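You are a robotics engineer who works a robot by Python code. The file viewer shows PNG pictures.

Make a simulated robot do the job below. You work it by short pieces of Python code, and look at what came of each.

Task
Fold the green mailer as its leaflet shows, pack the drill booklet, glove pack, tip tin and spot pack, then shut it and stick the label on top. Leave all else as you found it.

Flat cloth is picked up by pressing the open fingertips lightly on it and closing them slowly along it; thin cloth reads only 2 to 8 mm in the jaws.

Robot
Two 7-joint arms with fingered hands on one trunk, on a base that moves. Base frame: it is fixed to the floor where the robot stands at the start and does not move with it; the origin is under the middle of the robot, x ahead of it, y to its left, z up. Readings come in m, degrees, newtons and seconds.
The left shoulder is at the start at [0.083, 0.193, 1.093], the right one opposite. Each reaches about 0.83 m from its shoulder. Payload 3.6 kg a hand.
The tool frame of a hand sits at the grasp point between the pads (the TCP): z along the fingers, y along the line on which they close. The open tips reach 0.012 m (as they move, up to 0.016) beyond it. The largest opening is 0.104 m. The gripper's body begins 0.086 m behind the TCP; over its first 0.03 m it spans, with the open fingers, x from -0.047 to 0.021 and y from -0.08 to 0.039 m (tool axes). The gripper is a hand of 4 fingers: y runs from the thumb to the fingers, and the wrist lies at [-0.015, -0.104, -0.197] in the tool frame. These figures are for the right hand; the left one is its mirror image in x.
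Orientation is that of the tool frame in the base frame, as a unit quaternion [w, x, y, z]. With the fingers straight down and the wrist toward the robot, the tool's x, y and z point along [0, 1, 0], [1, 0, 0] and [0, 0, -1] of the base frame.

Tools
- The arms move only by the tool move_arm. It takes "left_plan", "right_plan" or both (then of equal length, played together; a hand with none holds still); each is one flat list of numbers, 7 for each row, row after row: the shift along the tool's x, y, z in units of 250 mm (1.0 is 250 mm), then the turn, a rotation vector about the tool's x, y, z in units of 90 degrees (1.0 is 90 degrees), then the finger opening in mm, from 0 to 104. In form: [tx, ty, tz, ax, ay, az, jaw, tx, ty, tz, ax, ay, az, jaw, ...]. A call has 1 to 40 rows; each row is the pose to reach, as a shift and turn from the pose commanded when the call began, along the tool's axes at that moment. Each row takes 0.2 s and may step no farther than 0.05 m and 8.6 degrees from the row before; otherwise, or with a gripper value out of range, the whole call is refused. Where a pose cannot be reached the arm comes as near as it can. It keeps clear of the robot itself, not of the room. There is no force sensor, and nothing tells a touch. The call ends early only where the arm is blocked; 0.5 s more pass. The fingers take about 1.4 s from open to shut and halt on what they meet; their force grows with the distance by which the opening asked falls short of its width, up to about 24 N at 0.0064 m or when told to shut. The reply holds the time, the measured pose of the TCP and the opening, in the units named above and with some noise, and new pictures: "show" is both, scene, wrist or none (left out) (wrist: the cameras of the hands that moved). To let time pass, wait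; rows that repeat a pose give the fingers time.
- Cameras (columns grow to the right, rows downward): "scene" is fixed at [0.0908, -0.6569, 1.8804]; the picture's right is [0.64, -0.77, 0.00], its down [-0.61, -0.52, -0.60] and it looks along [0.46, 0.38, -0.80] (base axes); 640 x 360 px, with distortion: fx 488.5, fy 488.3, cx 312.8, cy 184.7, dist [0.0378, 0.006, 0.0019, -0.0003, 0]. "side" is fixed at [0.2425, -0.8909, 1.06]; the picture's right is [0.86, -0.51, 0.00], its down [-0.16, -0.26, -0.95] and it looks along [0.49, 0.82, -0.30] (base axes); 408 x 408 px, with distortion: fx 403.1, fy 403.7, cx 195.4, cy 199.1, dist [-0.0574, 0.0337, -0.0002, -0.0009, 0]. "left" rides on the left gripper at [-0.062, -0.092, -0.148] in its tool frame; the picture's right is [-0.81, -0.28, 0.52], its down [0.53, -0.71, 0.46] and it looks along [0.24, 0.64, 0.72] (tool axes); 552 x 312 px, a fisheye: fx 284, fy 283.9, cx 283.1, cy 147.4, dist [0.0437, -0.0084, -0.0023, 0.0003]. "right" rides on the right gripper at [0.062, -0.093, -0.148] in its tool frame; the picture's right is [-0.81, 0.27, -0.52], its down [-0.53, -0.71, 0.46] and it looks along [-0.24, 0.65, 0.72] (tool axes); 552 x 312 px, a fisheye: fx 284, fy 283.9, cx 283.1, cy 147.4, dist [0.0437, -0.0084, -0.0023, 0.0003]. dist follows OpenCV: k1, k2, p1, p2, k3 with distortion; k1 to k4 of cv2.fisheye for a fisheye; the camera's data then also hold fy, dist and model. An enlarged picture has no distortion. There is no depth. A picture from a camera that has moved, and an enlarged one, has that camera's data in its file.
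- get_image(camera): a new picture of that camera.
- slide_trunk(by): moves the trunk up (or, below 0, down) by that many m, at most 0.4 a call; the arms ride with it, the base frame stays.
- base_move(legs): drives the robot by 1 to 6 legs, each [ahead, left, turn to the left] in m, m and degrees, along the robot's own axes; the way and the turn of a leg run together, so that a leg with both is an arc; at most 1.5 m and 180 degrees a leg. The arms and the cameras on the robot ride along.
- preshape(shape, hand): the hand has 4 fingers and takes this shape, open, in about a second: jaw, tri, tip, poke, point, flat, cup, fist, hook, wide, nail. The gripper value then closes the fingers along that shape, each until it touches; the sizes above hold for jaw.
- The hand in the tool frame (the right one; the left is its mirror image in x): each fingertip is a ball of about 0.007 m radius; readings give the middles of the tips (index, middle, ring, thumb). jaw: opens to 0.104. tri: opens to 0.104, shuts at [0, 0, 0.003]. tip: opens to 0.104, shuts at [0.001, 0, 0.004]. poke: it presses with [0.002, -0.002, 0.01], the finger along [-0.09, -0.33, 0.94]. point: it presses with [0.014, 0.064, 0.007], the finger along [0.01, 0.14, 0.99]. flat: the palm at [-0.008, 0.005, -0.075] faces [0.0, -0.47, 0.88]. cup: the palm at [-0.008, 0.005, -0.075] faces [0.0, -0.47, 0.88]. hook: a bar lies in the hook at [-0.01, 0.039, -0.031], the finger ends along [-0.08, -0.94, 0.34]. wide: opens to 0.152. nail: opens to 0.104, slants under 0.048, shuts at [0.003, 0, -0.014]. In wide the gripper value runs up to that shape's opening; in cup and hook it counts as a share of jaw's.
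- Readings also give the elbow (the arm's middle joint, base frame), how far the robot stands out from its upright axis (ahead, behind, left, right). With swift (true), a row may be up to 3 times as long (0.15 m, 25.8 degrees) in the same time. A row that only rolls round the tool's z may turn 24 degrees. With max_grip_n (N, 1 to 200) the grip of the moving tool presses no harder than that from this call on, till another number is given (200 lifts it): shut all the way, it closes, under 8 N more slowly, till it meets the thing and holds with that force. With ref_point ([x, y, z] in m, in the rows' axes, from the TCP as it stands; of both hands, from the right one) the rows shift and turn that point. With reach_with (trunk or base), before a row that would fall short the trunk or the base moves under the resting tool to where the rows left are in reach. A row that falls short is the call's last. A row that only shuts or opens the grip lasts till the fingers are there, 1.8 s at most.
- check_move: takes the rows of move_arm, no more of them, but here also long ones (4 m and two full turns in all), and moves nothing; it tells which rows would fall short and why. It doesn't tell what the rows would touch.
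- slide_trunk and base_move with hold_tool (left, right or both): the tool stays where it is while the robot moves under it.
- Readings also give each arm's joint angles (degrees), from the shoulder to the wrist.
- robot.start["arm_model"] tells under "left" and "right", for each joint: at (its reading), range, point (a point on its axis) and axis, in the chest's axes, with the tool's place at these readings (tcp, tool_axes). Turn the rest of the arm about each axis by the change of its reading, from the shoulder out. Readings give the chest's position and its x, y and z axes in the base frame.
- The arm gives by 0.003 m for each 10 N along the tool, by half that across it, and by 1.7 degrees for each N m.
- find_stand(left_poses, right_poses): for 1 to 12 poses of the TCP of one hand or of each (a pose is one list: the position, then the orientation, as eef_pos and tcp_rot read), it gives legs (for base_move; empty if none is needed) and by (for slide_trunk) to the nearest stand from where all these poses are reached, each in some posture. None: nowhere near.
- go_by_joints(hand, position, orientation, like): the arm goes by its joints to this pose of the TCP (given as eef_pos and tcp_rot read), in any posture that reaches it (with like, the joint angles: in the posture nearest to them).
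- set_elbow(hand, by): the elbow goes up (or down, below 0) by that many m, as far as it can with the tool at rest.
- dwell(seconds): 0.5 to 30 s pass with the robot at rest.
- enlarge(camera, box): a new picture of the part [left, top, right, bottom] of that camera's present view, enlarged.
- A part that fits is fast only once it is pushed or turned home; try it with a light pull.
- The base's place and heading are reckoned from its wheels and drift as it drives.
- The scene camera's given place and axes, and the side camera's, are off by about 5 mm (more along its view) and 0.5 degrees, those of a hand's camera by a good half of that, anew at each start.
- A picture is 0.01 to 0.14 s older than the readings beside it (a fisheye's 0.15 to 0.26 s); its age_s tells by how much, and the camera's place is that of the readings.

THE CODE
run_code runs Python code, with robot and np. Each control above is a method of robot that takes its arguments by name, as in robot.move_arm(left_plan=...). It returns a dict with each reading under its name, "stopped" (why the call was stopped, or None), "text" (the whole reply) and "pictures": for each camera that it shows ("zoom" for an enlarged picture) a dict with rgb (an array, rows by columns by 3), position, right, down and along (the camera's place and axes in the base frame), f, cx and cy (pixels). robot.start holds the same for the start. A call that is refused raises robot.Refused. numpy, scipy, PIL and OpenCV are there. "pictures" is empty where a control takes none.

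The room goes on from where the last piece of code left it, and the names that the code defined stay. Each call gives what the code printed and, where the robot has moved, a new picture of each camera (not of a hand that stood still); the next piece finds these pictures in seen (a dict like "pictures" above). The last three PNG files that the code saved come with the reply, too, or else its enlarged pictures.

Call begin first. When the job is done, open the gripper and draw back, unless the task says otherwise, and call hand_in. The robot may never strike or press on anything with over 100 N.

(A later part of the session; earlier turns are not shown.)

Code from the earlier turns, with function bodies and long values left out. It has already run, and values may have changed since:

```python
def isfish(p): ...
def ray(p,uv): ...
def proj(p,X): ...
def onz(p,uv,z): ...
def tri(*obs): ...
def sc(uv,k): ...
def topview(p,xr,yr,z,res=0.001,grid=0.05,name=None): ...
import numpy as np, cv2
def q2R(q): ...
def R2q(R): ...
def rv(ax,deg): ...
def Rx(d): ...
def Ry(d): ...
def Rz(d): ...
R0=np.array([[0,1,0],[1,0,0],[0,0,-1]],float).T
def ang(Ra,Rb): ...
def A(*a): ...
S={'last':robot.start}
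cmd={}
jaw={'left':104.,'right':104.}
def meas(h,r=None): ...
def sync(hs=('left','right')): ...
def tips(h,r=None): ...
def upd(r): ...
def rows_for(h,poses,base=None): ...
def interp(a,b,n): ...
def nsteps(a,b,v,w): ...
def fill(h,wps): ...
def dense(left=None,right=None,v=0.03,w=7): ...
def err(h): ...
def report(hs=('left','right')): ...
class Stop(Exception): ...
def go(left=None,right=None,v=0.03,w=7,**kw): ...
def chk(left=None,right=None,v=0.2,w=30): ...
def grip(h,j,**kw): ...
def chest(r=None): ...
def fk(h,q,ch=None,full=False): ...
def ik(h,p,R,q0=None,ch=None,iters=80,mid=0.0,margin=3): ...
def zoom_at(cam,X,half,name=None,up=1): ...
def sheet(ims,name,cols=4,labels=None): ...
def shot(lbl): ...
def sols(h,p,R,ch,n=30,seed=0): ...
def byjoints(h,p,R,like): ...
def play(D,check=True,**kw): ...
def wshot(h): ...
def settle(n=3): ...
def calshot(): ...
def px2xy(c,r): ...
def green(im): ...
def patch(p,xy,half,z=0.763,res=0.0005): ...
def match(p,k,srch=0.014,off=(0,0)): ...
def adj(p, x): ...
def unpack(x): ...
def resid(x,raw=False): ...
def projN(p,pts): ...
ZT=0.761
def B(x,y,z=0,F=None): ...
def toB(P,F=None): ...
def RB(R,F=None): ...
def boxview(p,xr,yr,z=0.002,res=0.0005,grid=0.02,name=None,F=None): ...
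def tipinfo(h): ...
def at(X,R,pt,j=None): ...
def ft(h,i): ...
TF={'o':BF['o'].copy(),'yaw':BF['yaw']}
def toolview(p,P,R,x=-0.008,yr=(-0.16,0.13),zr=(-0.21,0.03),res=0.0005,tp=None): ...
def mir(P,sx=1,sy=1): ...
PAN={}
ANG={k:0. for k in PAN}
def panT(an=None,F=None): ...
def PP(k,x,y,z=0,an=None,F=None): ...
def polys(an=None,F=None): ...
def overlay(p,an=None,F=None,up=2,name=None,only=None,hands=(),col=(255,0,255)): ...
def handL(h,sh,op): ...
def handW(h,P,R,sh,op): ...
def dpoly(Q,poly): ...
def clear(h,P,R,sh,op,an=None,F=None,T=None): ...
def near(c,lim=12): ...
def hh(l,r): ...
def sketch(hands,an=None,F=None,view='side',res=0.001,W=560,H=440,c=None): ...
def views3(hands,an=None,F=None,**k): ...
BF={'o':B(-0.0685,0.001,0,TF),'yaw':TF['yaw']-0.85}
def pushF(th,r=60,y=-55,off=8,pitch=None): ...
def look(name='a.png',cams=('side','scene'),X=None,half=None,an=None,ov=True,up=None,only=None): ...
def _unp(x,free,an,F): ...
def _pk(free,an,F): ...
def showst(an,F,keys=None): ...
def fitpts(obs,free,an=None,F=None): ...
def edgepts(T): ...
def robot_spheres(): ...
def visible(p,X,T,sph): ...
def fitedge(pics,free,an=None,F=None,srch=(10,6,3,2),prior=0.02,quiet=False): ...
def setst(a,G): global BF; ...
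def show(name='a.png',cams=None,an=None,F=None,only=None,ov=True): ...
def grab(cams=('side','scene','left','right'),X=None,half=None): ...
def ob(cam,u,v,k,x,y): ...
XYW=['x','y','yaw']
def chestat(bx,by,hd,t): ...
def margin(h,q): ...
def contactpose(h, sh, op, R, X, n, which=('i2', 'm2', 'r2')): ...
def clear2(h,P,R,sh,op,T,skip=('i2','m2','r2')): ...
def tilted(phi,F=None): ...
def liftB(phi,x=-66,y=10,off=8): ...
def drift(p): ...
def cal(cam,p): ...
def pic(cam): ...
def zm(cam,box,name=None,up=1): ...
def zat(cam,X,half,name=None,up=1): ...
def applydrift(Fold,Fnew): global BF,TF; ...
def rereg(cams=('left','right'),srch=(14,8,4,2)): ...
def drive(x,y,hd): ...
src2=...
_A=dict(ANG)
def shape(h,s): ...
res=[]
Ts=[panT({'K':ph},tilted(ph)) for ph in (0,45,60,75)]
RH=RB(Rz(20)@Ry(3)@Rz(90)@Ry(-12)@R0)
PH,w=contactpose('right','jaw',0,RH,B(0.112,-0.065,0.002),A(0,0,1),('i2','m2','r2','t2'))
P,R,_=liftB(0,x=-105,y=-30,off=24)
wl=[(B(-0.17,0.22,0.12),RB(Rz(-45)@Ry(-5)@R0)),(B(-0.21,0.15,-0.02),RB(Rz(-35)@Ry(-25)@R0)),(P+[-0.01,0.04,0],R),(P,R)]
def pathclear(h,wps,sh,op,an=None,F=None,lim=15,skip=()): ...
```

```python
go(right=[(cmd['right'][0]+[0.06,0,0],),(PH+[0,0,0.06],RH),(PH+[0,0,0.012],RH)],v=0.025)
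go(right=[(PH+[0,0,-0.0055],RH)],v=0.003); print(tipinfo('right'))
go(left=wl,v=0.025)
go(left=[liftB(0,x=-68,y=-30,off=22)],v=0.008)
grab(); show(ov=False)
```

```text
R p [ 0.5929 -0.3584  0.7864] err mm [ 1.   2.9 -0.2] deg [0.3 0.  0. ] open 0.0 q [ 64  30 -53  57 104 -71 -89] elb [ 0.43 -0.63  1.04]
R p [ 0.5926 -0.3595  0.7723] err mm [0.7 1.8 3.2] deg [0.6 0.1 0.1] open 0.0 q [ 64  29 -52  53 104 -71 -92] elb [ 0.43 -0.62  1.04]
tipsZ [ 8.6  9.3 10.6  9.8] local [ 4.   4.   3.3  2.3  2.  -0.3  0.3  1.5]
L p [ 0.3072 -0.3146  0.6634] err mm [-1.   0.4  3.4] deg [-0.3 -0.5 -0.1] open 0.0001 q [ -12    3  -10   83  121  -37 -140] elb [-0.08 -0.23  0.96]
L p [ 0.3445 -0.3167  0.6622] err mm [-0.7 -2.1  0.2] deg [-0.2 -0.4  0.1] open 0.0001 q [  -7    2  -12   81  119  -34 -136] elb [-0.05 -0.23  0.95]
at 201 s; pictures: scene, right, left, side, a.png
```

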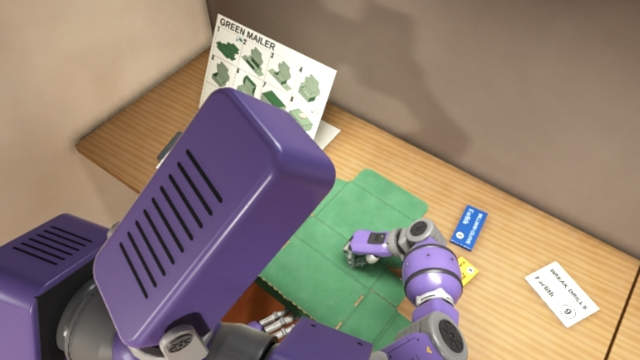

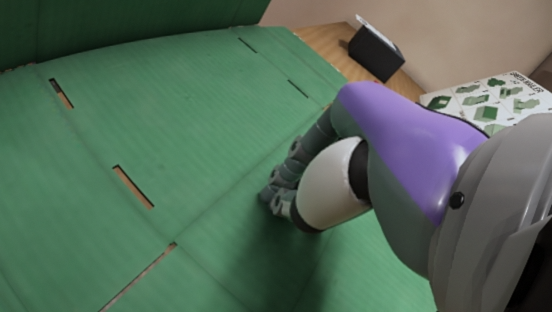

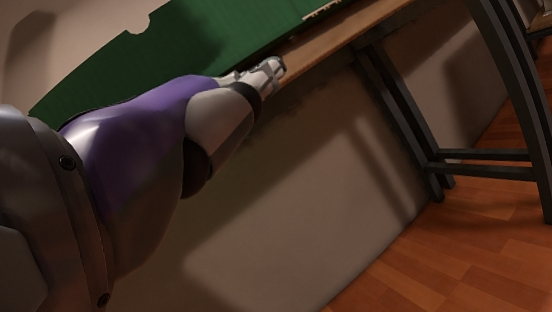

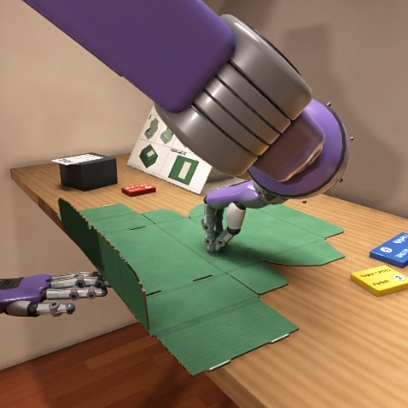

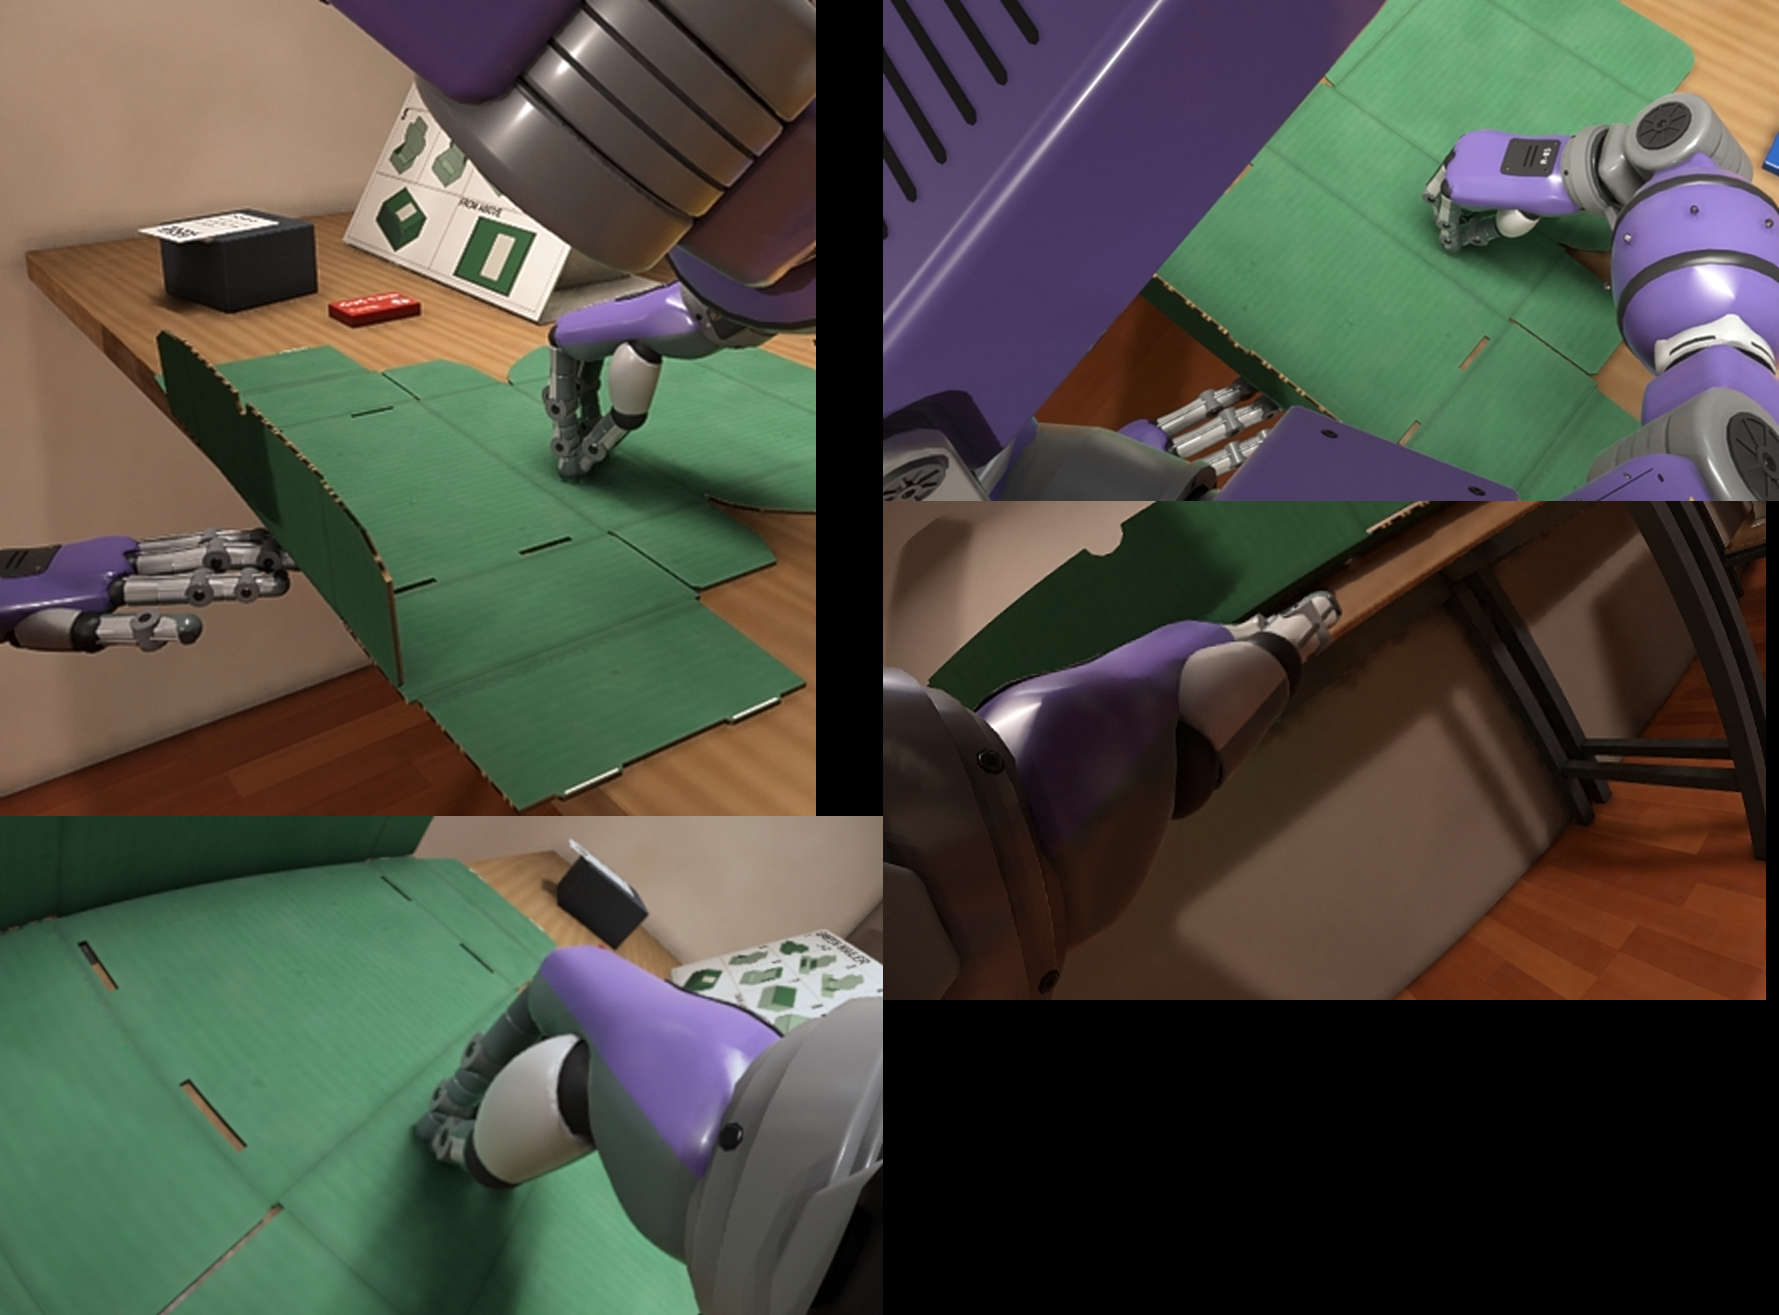

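```python
go(right=[(PH+[0,0,-0.0075],RH)],v=0.003,check=False)
def xb(ph): return np.interp(ph,[0,6,25,70],[-68,-68,-52,-45])
for ph in (3,8,16,25,40):
    go(left=[liftB(ph,x=xb(ph),y=-30,off=9)],v=0.006,quiet=True)
    print(ph,np.round(err('left')[0],1),S['last']['left_fingertips'][1],'| R',np.round(err('right')[0],1),np.round((tips('right')[:,2]-ZT)*1000,1))
grab(); show(an={'K':40},F=tilted(40))
```

```text
R p [ 0.5936 -0.36    0.7725] err mm [1.7 1.3 5.4] deg [0.6 0.1 0.1] open 0.0 q [ 64  29 -52  53 104 -71 -92] elb [ 0.43 -0.62  1.04]
3 [-1.3 -1.3  1.1] [0.01, 0.1059, -0.0185] | R [2.1 1.5 5.4] [ 8.7  9.5 10.9 11.3]
8 [ 0.1  0.3 -1. ] [0.0112, 0.1047, -0.0189] | R [1.8 1.7 5.3] [ 8.6  9.4 10.8 11.2]
16 [-0.9 -0.4  1.6] [0.0114, 0.1057, -0.0188] | R [2.  1.7 5.4] [ 8.7  9.5 10.9 11.3]
25 [ 1.8 -0.2  1. ] [0.0115, 0.1063, -0.0199] | R [2.  1.7 5.4] [ 8.7  9.5 10.9 11.3]
40 [-0.1  1.2  1.8] [0.0111, 0.105, -0.0194] | R [2.2 1.9 5.5] [ 8.8  9.6 11.  12.2]
at 208 s; pictures: scene, left, side, a.png
```

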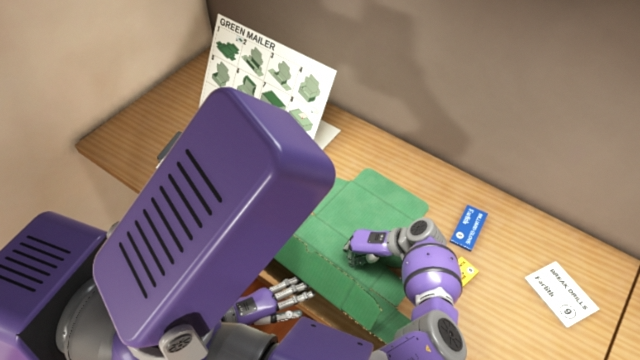

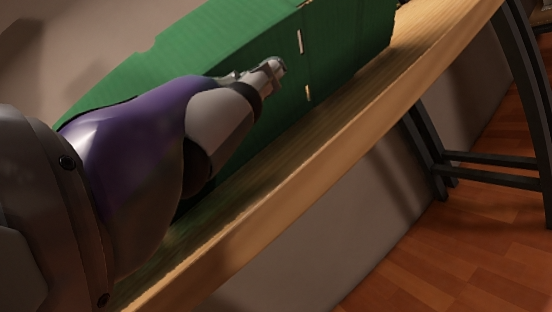

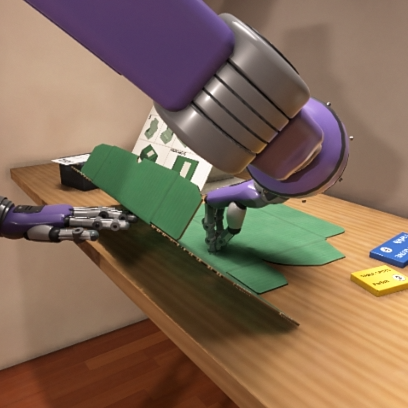

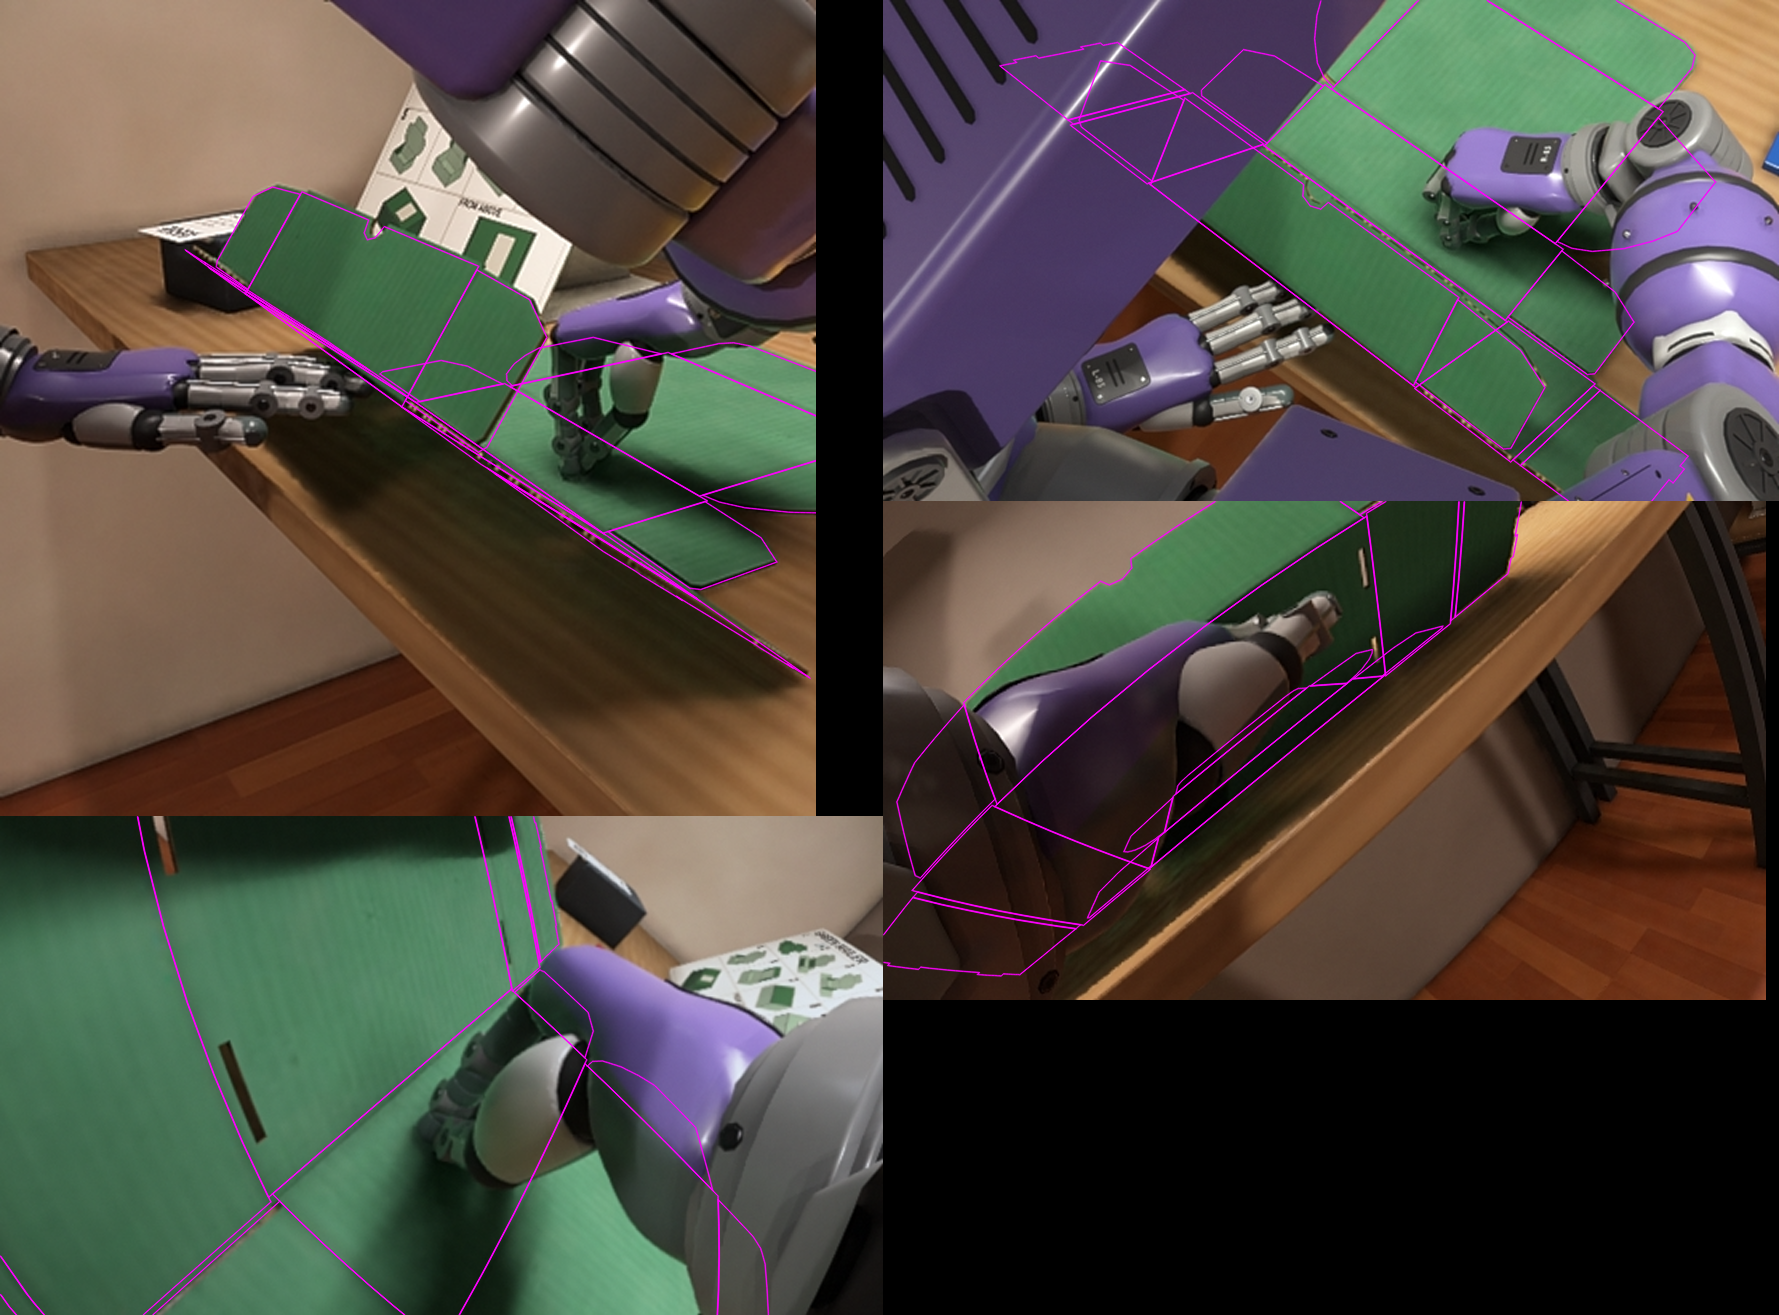

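```python
def armclear(h,q,T):
    pts=fk(h,q,full=True)[2]; Cc=np.linspace(pts[5],pts[3],14); rr=np.interp(np.linspace(0,1,14),[0,0.15,0.35,0.55,0.8,1],[0.045,0.05,0.064,0.06,0.045,0.055]); best=(1e9,)
    for k in PAN:
        d=dpoly((Cc-T[k][1])@T[k][0],PAN[k][3])-rr; best=min(best,(round(float(d.min())*1000),k))
    Q=toB(Cc,TF); d=np.hypot(np.maximum(0,-0.162-Q[:,0]),np.maximum(Q[:,2],np.maximum(0,-0.03-Q[:,2])))-rr
    return min(best,(round(float(d.min())*1000),'table'))
print([armclear('right',S['last']['right_joint angles'],panT({'K':ph},tilted(ph))) for ph in (50,60,70,75)])
r=upd(robot.set_elbow(hand='right',by=0.05)); report(['right'])
print([armclear('right',S['last']['right_joint angles'],panT({'K':ph},tilted(ph))) for ph in (50,60,70,75)])
```

```text
[(28, 'eFR'), (5, 'eFR'), (-12, 'eFR'), (-18, 'eFR')]
R p [ 0.5942 -0.3594  0.7726] err mm [2.3 1.9 5.5] deg [ 0.6 -0.   0. ] open 0.0 q [  78   33  -87   53  134  -59 -100] elb [ 0.46 -0.63  1.09]
[(49, 'eFR'), (25, 'eFR'), (4, 'eFR'), (-3, 'eFR')]
at 210 s; pictures: scene, side
```

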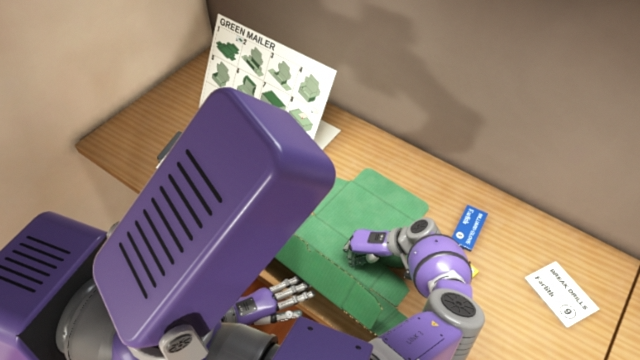

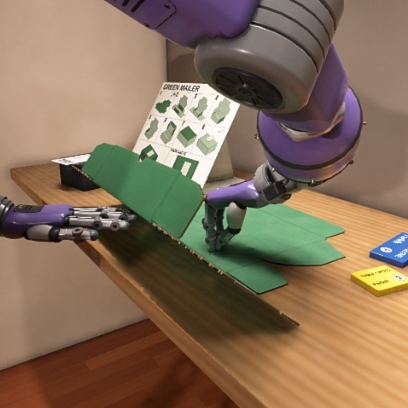

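```python
for ph in (55,69):
    go(left=[liftB(ph,x=xb(ph),y=-30,off=8)],v=0.006,quiet=True)
    print(ph,np.round(err('left')[0],1),S['last']['left_fingertips'][1],'| R',np.round(err('right')[0],1),np.round((tips('right')[:,2]-ZT)*1000,1))
grab(); show('b.png',an={'K':69},F=tilted(69))
go(left=[liftB(ph,x=xb(ph),y=-30,off=8) for ph in (55,40,25)],v=0.01)
grab(); show(an={'K':44},F=tilted(44))
```

```text
55 [-0.6  1.   1.1] [0.0099, 0.107, -0.0239] | R [3.  2.2 6.9] [10.2 11.  12.4 13.6]
69 [-1.4  0.6  1.4] [0.0118, 0.1069, -0.0204] | R [3.1 2.3 6.8] [10.1 10.9 12.4 13.5]
L p [ 0.3662 -0.3125  0.738 ] err mm [-0.3  0.2  1.3] deg [-0.  -0.2  0.1] open 0.0001 q [ -6  19 -29 104  95  -9 -96] elb [-0.06 -0.15  0.96]
at 216 s; pictures: scene, left, side, b.png, a.png
```

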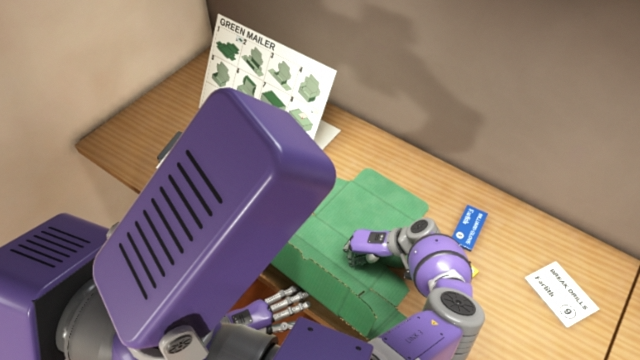

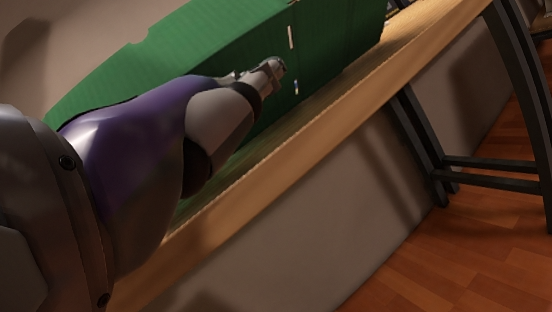

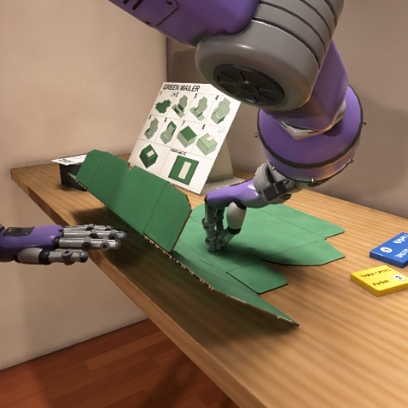

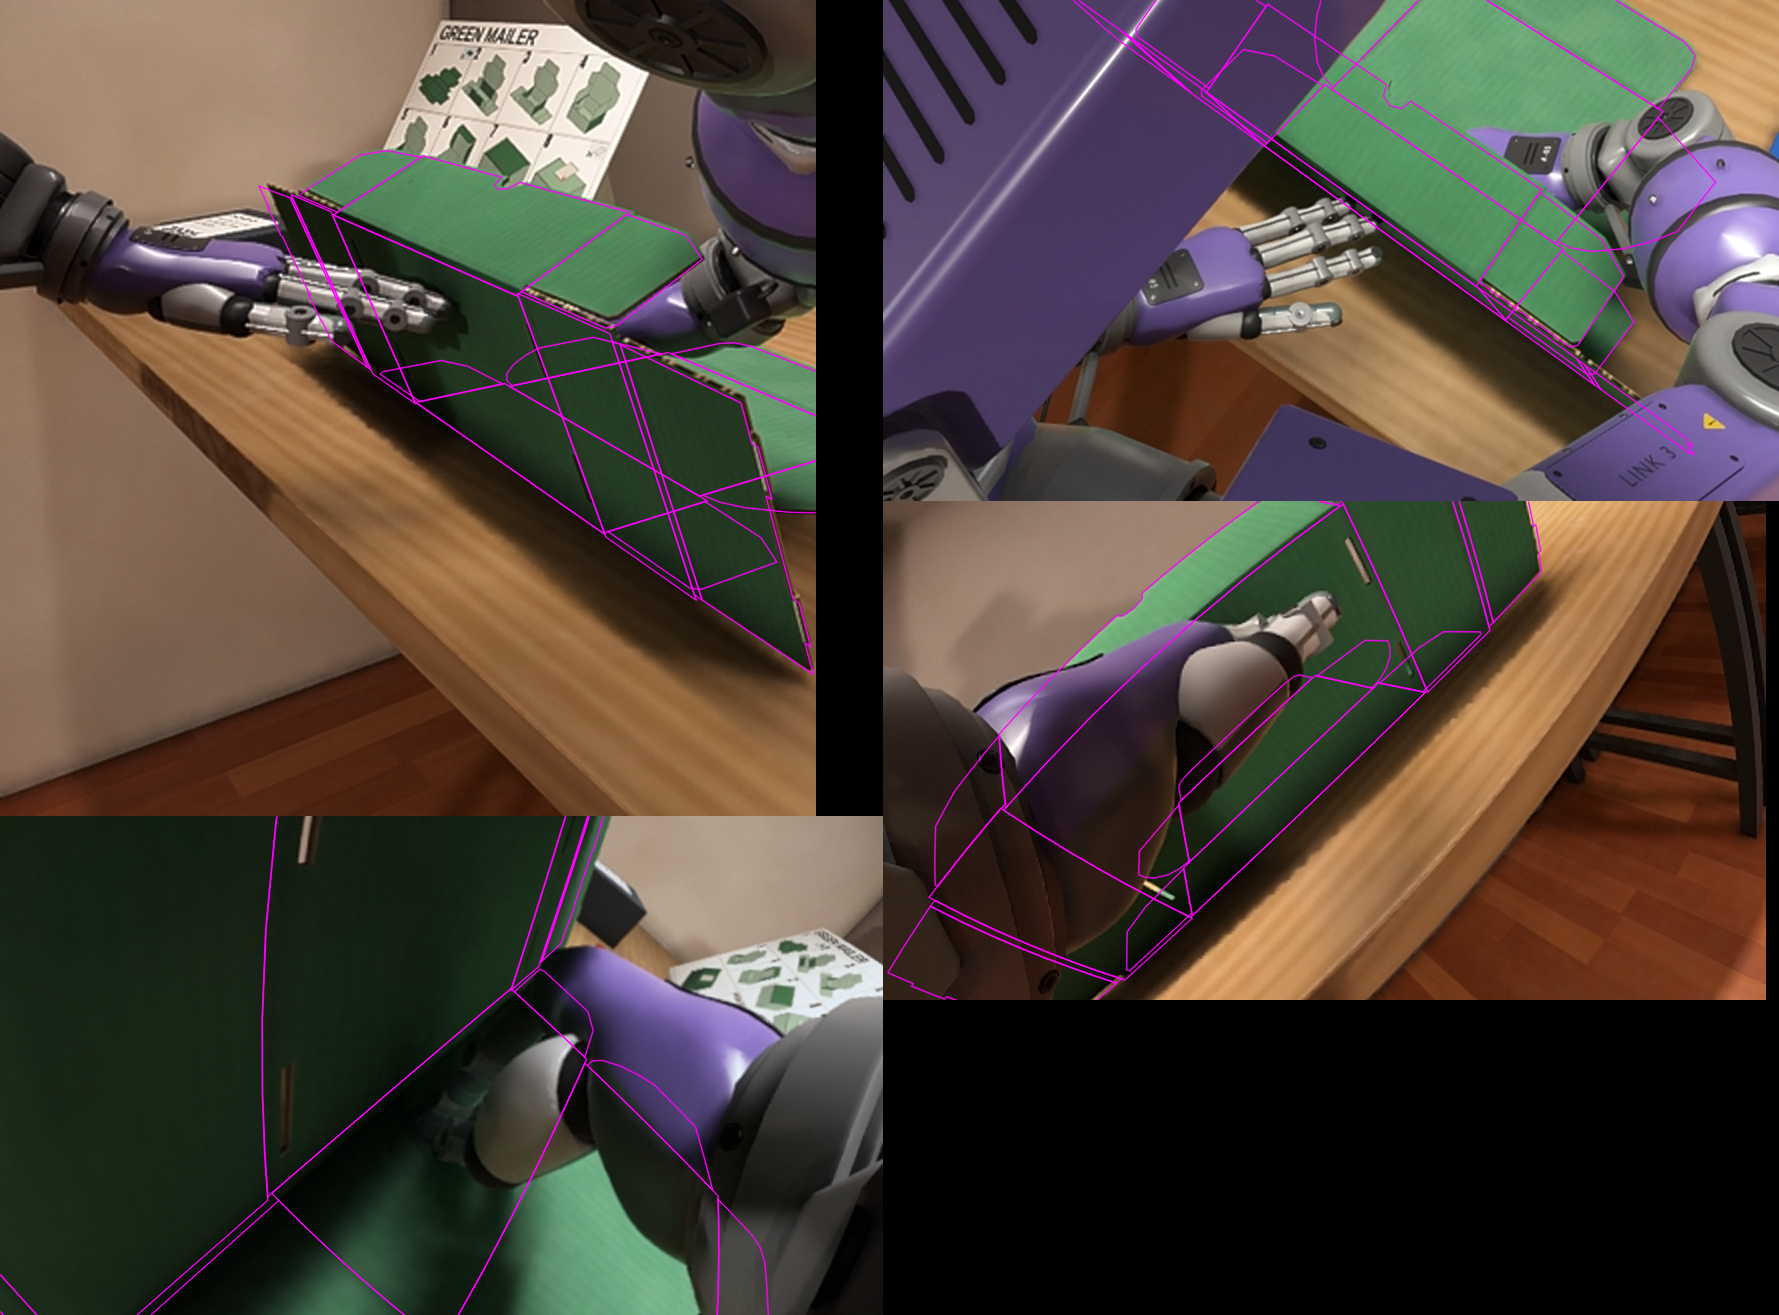

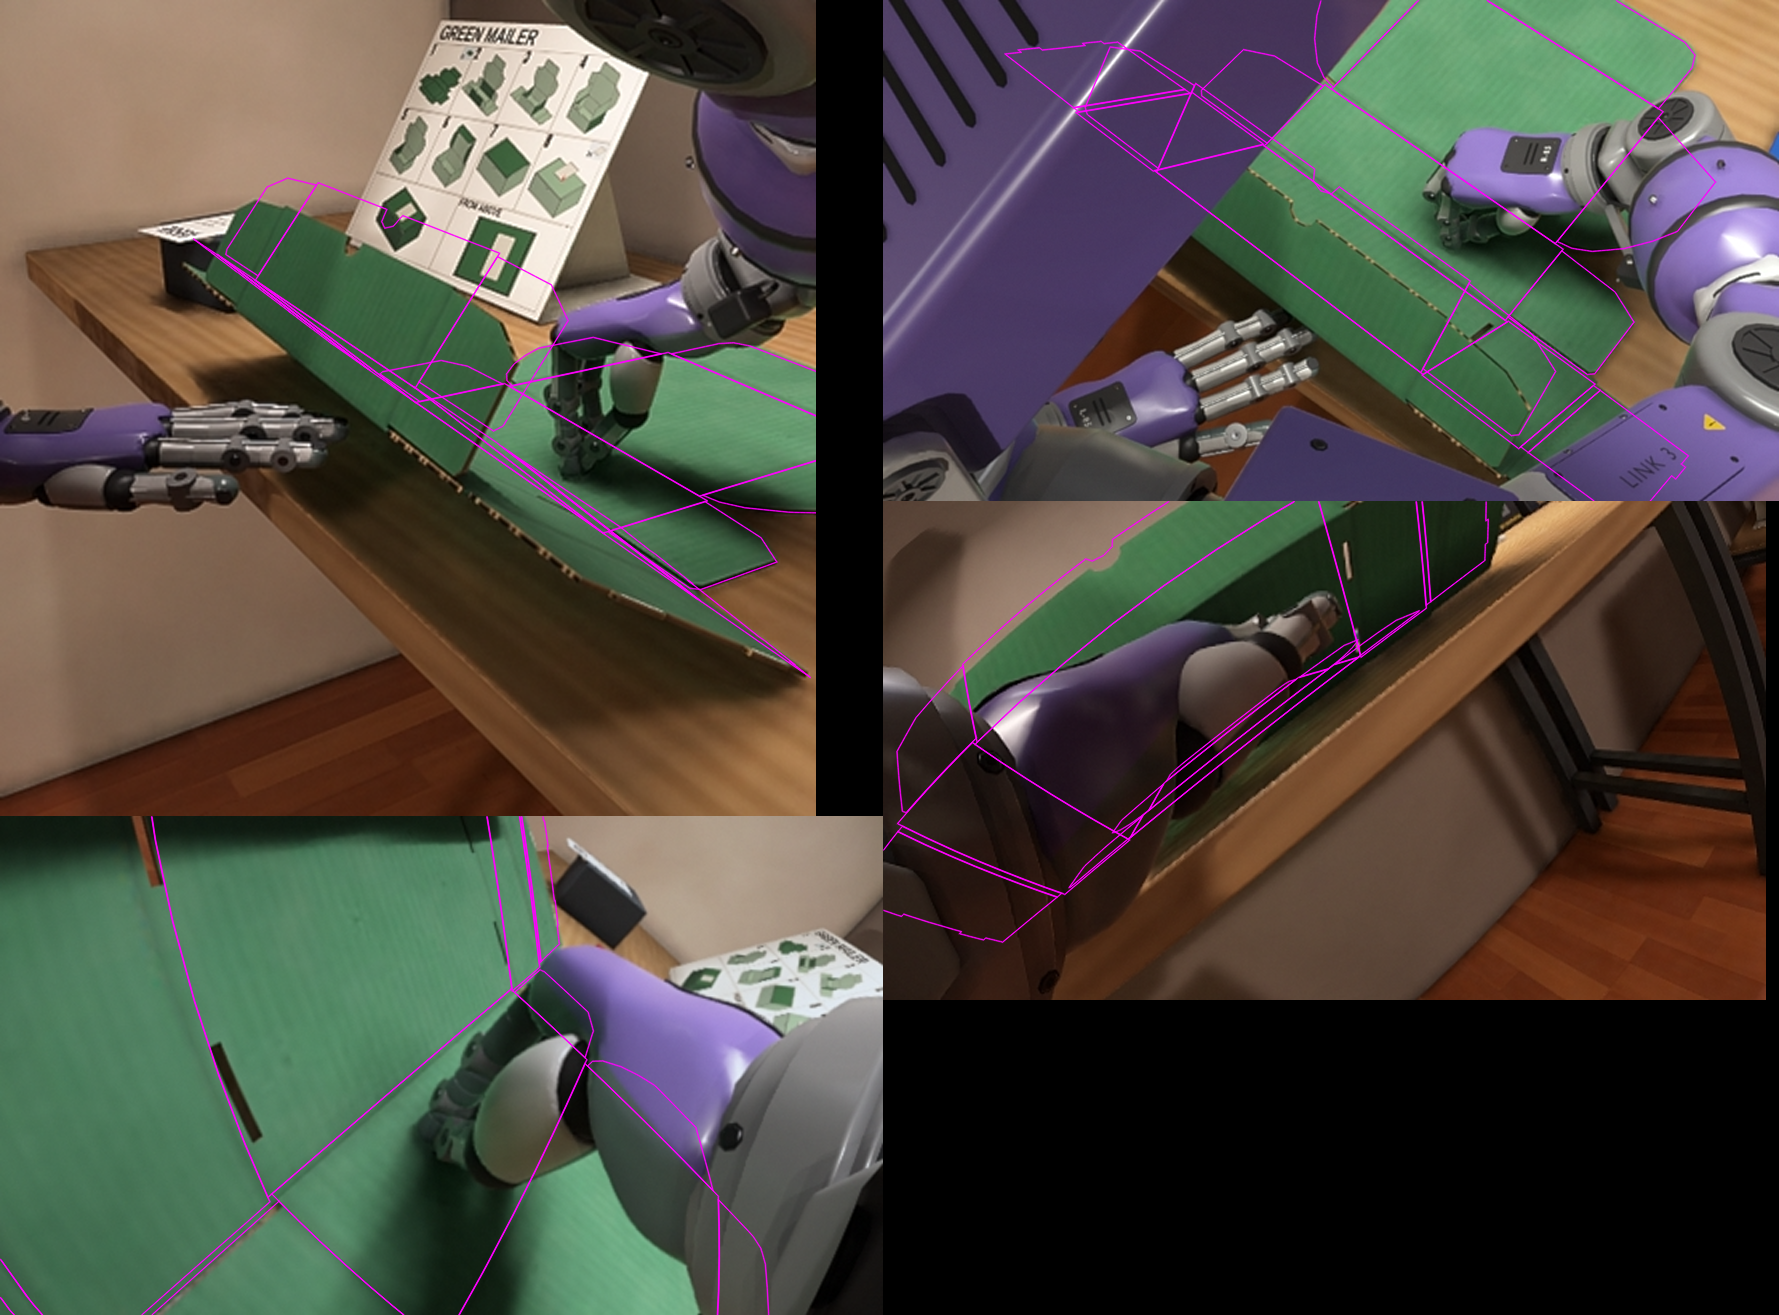

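```python
BFflat=dict(BF)
go(right=[(PH+[0,0,0.01],RH)],v=0.005)
go(right=[(PH+[0.03,-0.10,0.06],RH),(PH+[0.05,-0.22,0.08],RH)],v=0.02)
wl=[(cmd['left'][0]+[-0.09,0.03,-0.02],),(B(-0.23,0.15,0.04),RB(Rz(-35)@Ry(-25)@R0)),(B(-0.18,0.20,0.17),RB(Rz(-55)@Ry(0)@R0)),(B(-0.05,0.16,0.22),RB(Rz(-70)@Ry(8)@R0))]
pathclear('left',wl,'flat',0,{'K':35},tilted(35))
go(left=wl,v=0.025)
shape('left','jaw')
a,G=fitedge(grab(),XYW+['z','pitch','K','F'],{'K':35},tilted(35)); show(an=a,F=G)
```

```text
R p [ 0.5909 -0.3593  0.7869] err mm [-1.   2.   2.3] deg [ 0.2 -0.1  0. ] open 0.0 q [ 80  36 -90  58 135 -57 -97] elb [ 0.47 -0.64  1.1 ]
R p [ 0.6411 -0.5819  0.8556] err mm [-0.8 -0.6  1. ] deg [0.3 0.  0. ] open 0.0 q [  84   52  -86   43  139  -85 -113] elb [ 0.45 -0.72  1.14]
left min clearance (np.float64(31.3), 'table', 'r2') at 0 of 38
L p [ 0.4305 -0.1438  0.9837] err mm [0.5 0.9 2.7] deg [-0.3  0.   0. ] open 0.0001 q [-40 133  44 115 122 -38 -45] elb [0.2  0.07 1.33]
n [200, 152, 152, 179] med res mm 0.50 weak: []
box in table frame [-94.7  -4.3  46.5] yaw -3.2 {'pitch': np.float64(33.1)} {'F': 85.7, 'K': 32.7}
at 227 s; pictures: scene, right, left, side, a.png
```

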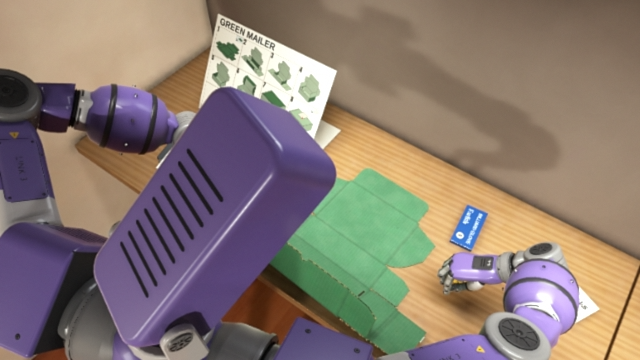

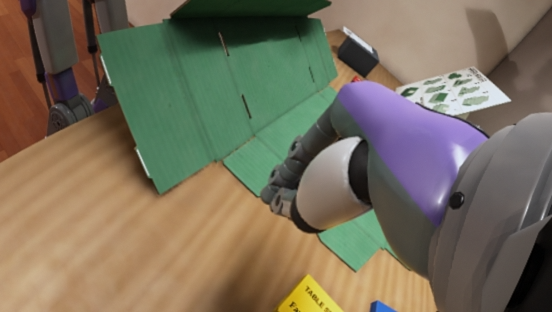

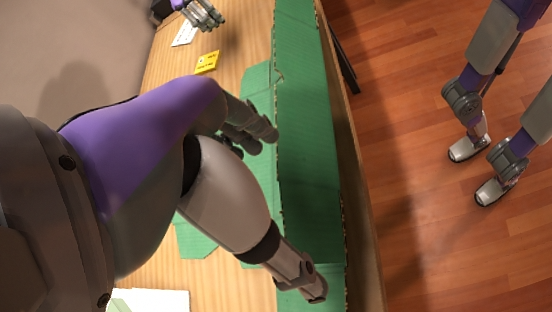

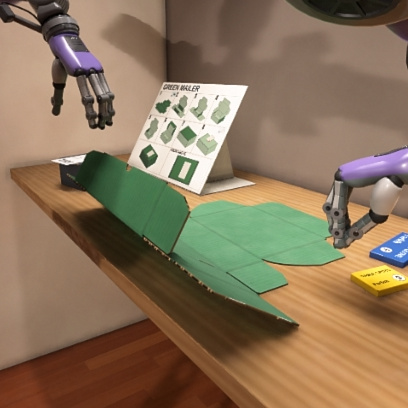

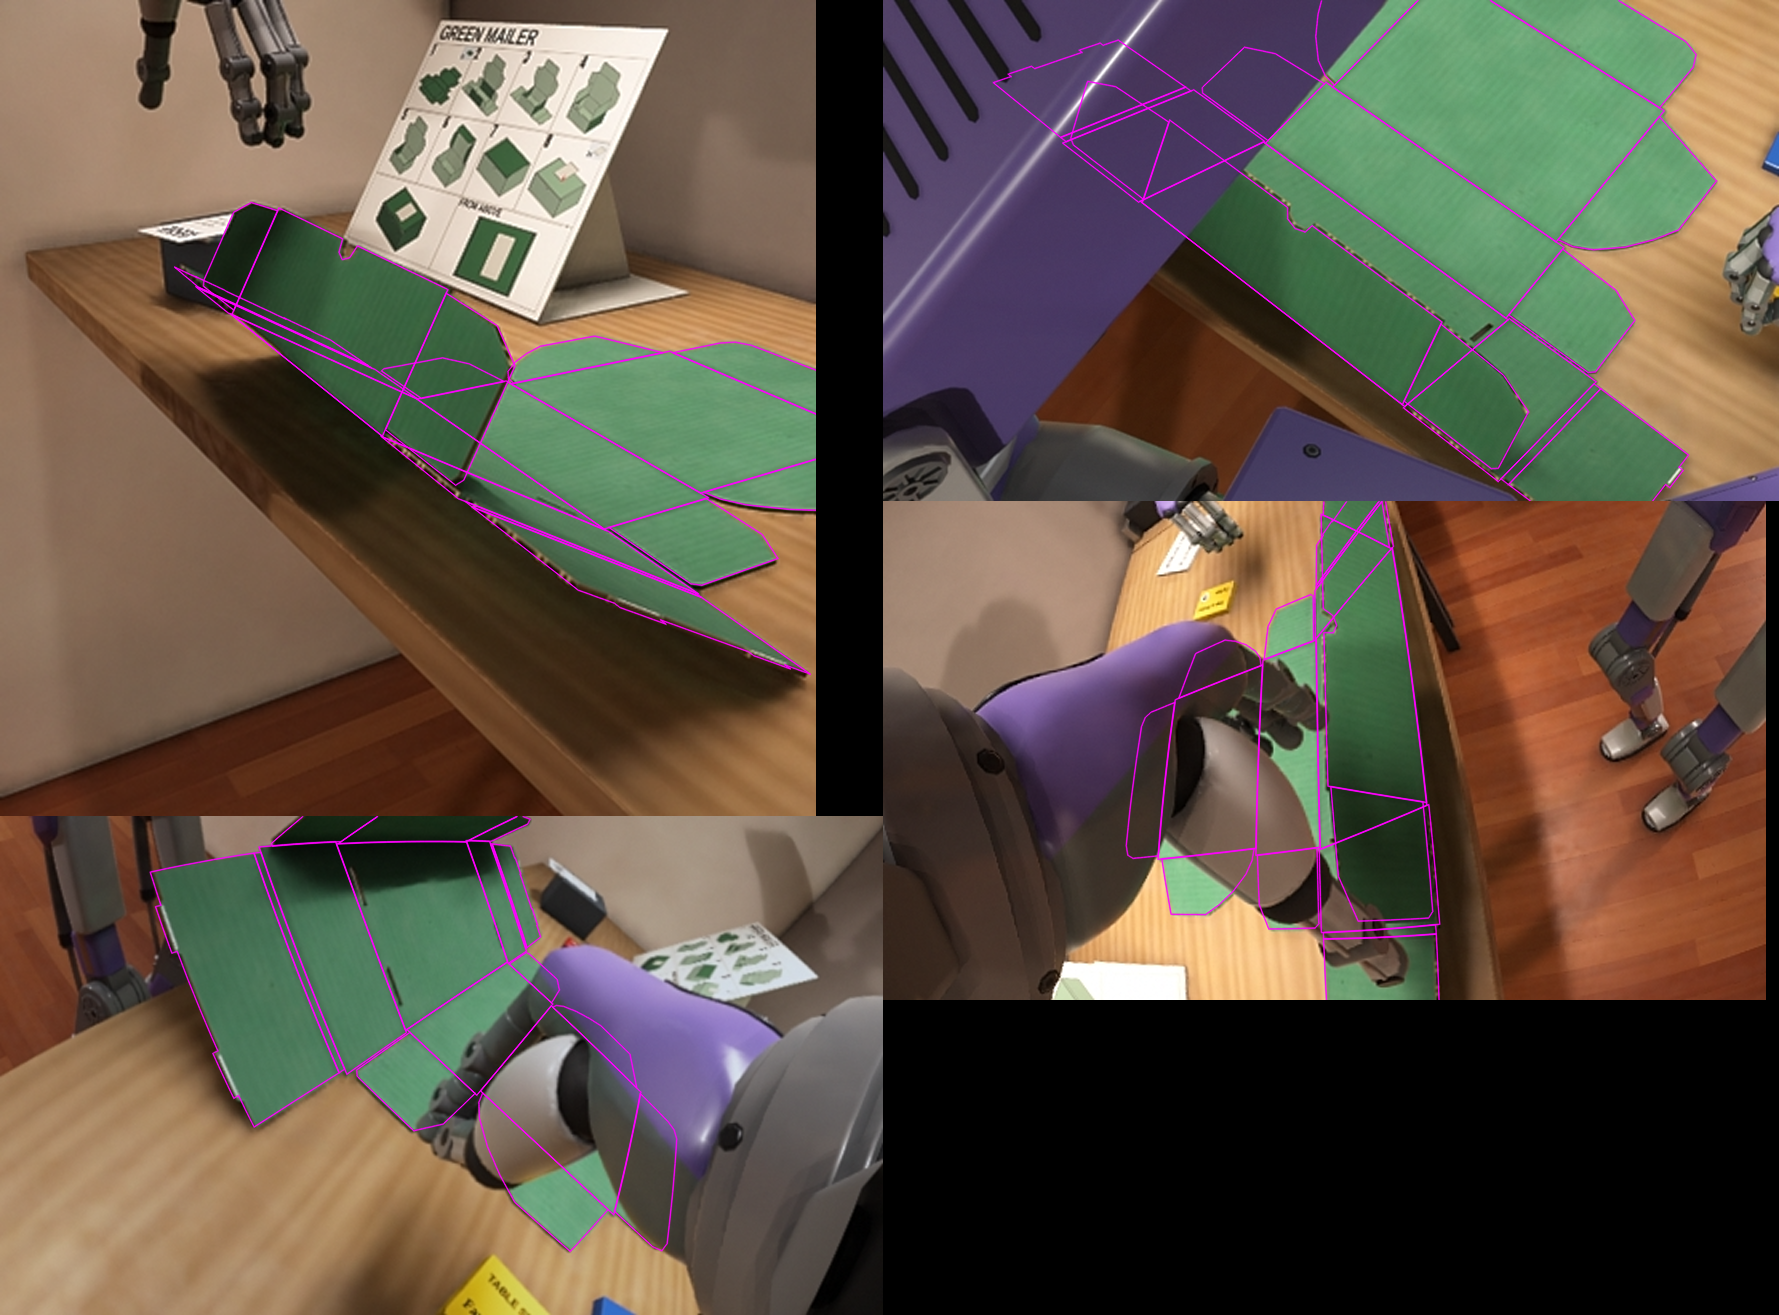

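```python
r=upd(robot.set_elbow(hand='left',by=-0.25)); report(['left'])
RL=RB(Rz(-85)@R0); RL1=RB(Ry(12)@Rz(-85)@R0)
wl=[(B(0.03,0.10,0.21),RL1),(B(0.055,0.03,0.14),RL1),(B(0.04,0.02,0.055),RL1)]
pathclear('left',wl,'jaw',104,a,G)
for ph,(x,z,R_) in zip((33,20,10,0),((0.035,0.045,RL1),(0.028,0.034,RL1),(0.022,0.024,RB(Ry(6)@Rz(-85)@R0)),(0.02,0.013,RL))):
    print(ph,near(clear('left',B(x,0.02,z),R_,'jaw',104,{'K':33},tilted(ph)),20))
chk(left=wl+[(B(0.02,0.02,0.007),RL)])
```

```text
L p [ 0.4306 -0.1436  0.9835] err mm [0.6 1.1 2.5] deg [-0.3 -0.   0.1] open 0.1006 q [-65 124  77 115 104 -55 -35] elb [0.18 0.1  1.25]
left min clearance (np.float64(8.6), 'base', 't2') at 19 of 20
33 base:0(t2)
20 base:2(i2) table:20(m2)
10 base:1(i2) table:11(m2)
0 base:-0(m2) table:2(m2)
left hand would fall short: row 1, 2, 3, 4 (row 1: joint 1, 2 at its end (1 is at the shoulder); short by 0.012 m and 2.0 degrees; another posture of the arm reaches the last pose; with reach_with the robot looks for a place from which the rows are in reach)
left fingertips at the last pose, as now bent (base frame): [[0.501, -0.343, 0.768], [0.518, -0.342, 0.766], [0.534, -0.341, 0.77], [0.496, -0.225, 0.767]]
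at 228 s; pictures: scene, side
```

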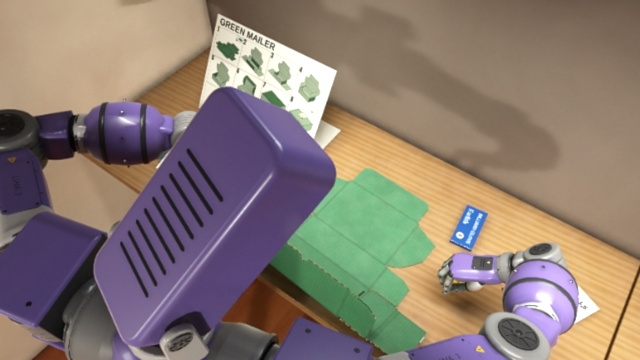

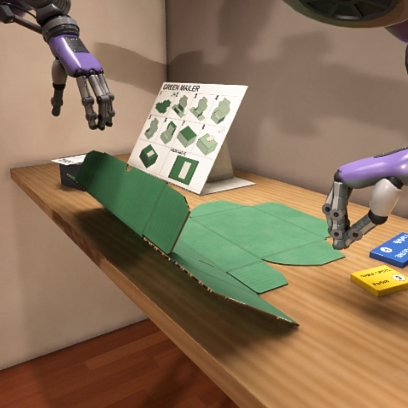

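```python
def jointpath(h,q1,q0=None):
    q0=np.array(q0 if q0 is not None else S['last'][h+'_joint angles']); Ps=np.array([fk(h,q0+(q1-q0)*t)[0] for t in np.linspace(0,1,15)]); print('swing min',Ps.min(0),'max',Ps.max(0))
p=B(-0.06,0.22,0.29); R=RB(Rz(-55)@Ry(-10)@R0)
q,e=ik('left',p,R,[55,55,-30,120,70,-70,-10],mid=0.3); print(q,e); jointpath('left',q)
```

```text
[ 58.1091  66.0939 -27.649  117.2986 104.1224 -69.3109 -35.0852] 4.135471943263635e-08
swing min [ 0.3551 -0.1431  0.9825] max [0.4303 0.0494 1.051 ]
at 228 s; pictures: none, as the robot has not moved
```

```python
byjoints('left',p,R,q); settle(1); sync(['left'])
go(left=wl,v=0.02)
go(left=[(B(0.035,0.02,0.045),RL1),(B(0.028,0.02,0.034),RL1),(B(0.022,0.02,0.024),RB(Ry(6)@Rz(-85)@R0)),(B(0.02,0.02,0.013),RL),(B(0.02,0.02,0.007),RL)],v=0.004,w=3)
print(tipinfo('left'))
a,G=fitedge(grab(),XYW+['K','F','lid'],{'K':33},BF); setst(a,G); show()
```

```text
L p [ 0.4208 -0.0856  1.0505] err mm [0. 0. 0.] deg [0. 0. 0.] open 0.1007 q [ 57  65 -26 117 103 -70 -35] elb [0.08 0.1  1.14]
L p [ 0.5182 -0.2833  0.8136] err mm [-3.2  0.5 -2.4] deg [ 0.1  0.2 -0.1] open 0.1007 q [ 70  11 -60  62  83 -80 -62] elb [ 0.29 -0.09  1.04]
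L p [ 0.5002 -0.2834  0.7731] err mm [-1.2  0.6  5.1] deg [-0.6 -0.3 -0.1] open 0.0997 q [ 60  18 -60  76  76 -67 -65] elb [ 0.24 -0.06  1.01]
tipsZ [11.2  9.7 13.2  9.7] local [ 59.2   1.5  57.7   3.   58.3  -0.4 -58.6   1.8]
n [238, 112, 58, 189] med res mm 0.59 weak: []
box in table frame [-107.7   -3.3    0. ] yaw -3.3 {} {'F': 84.6, 'K': 30.2, 'lid': -0.1}
at 241 s; pictures: scene, left, side, a.png
```

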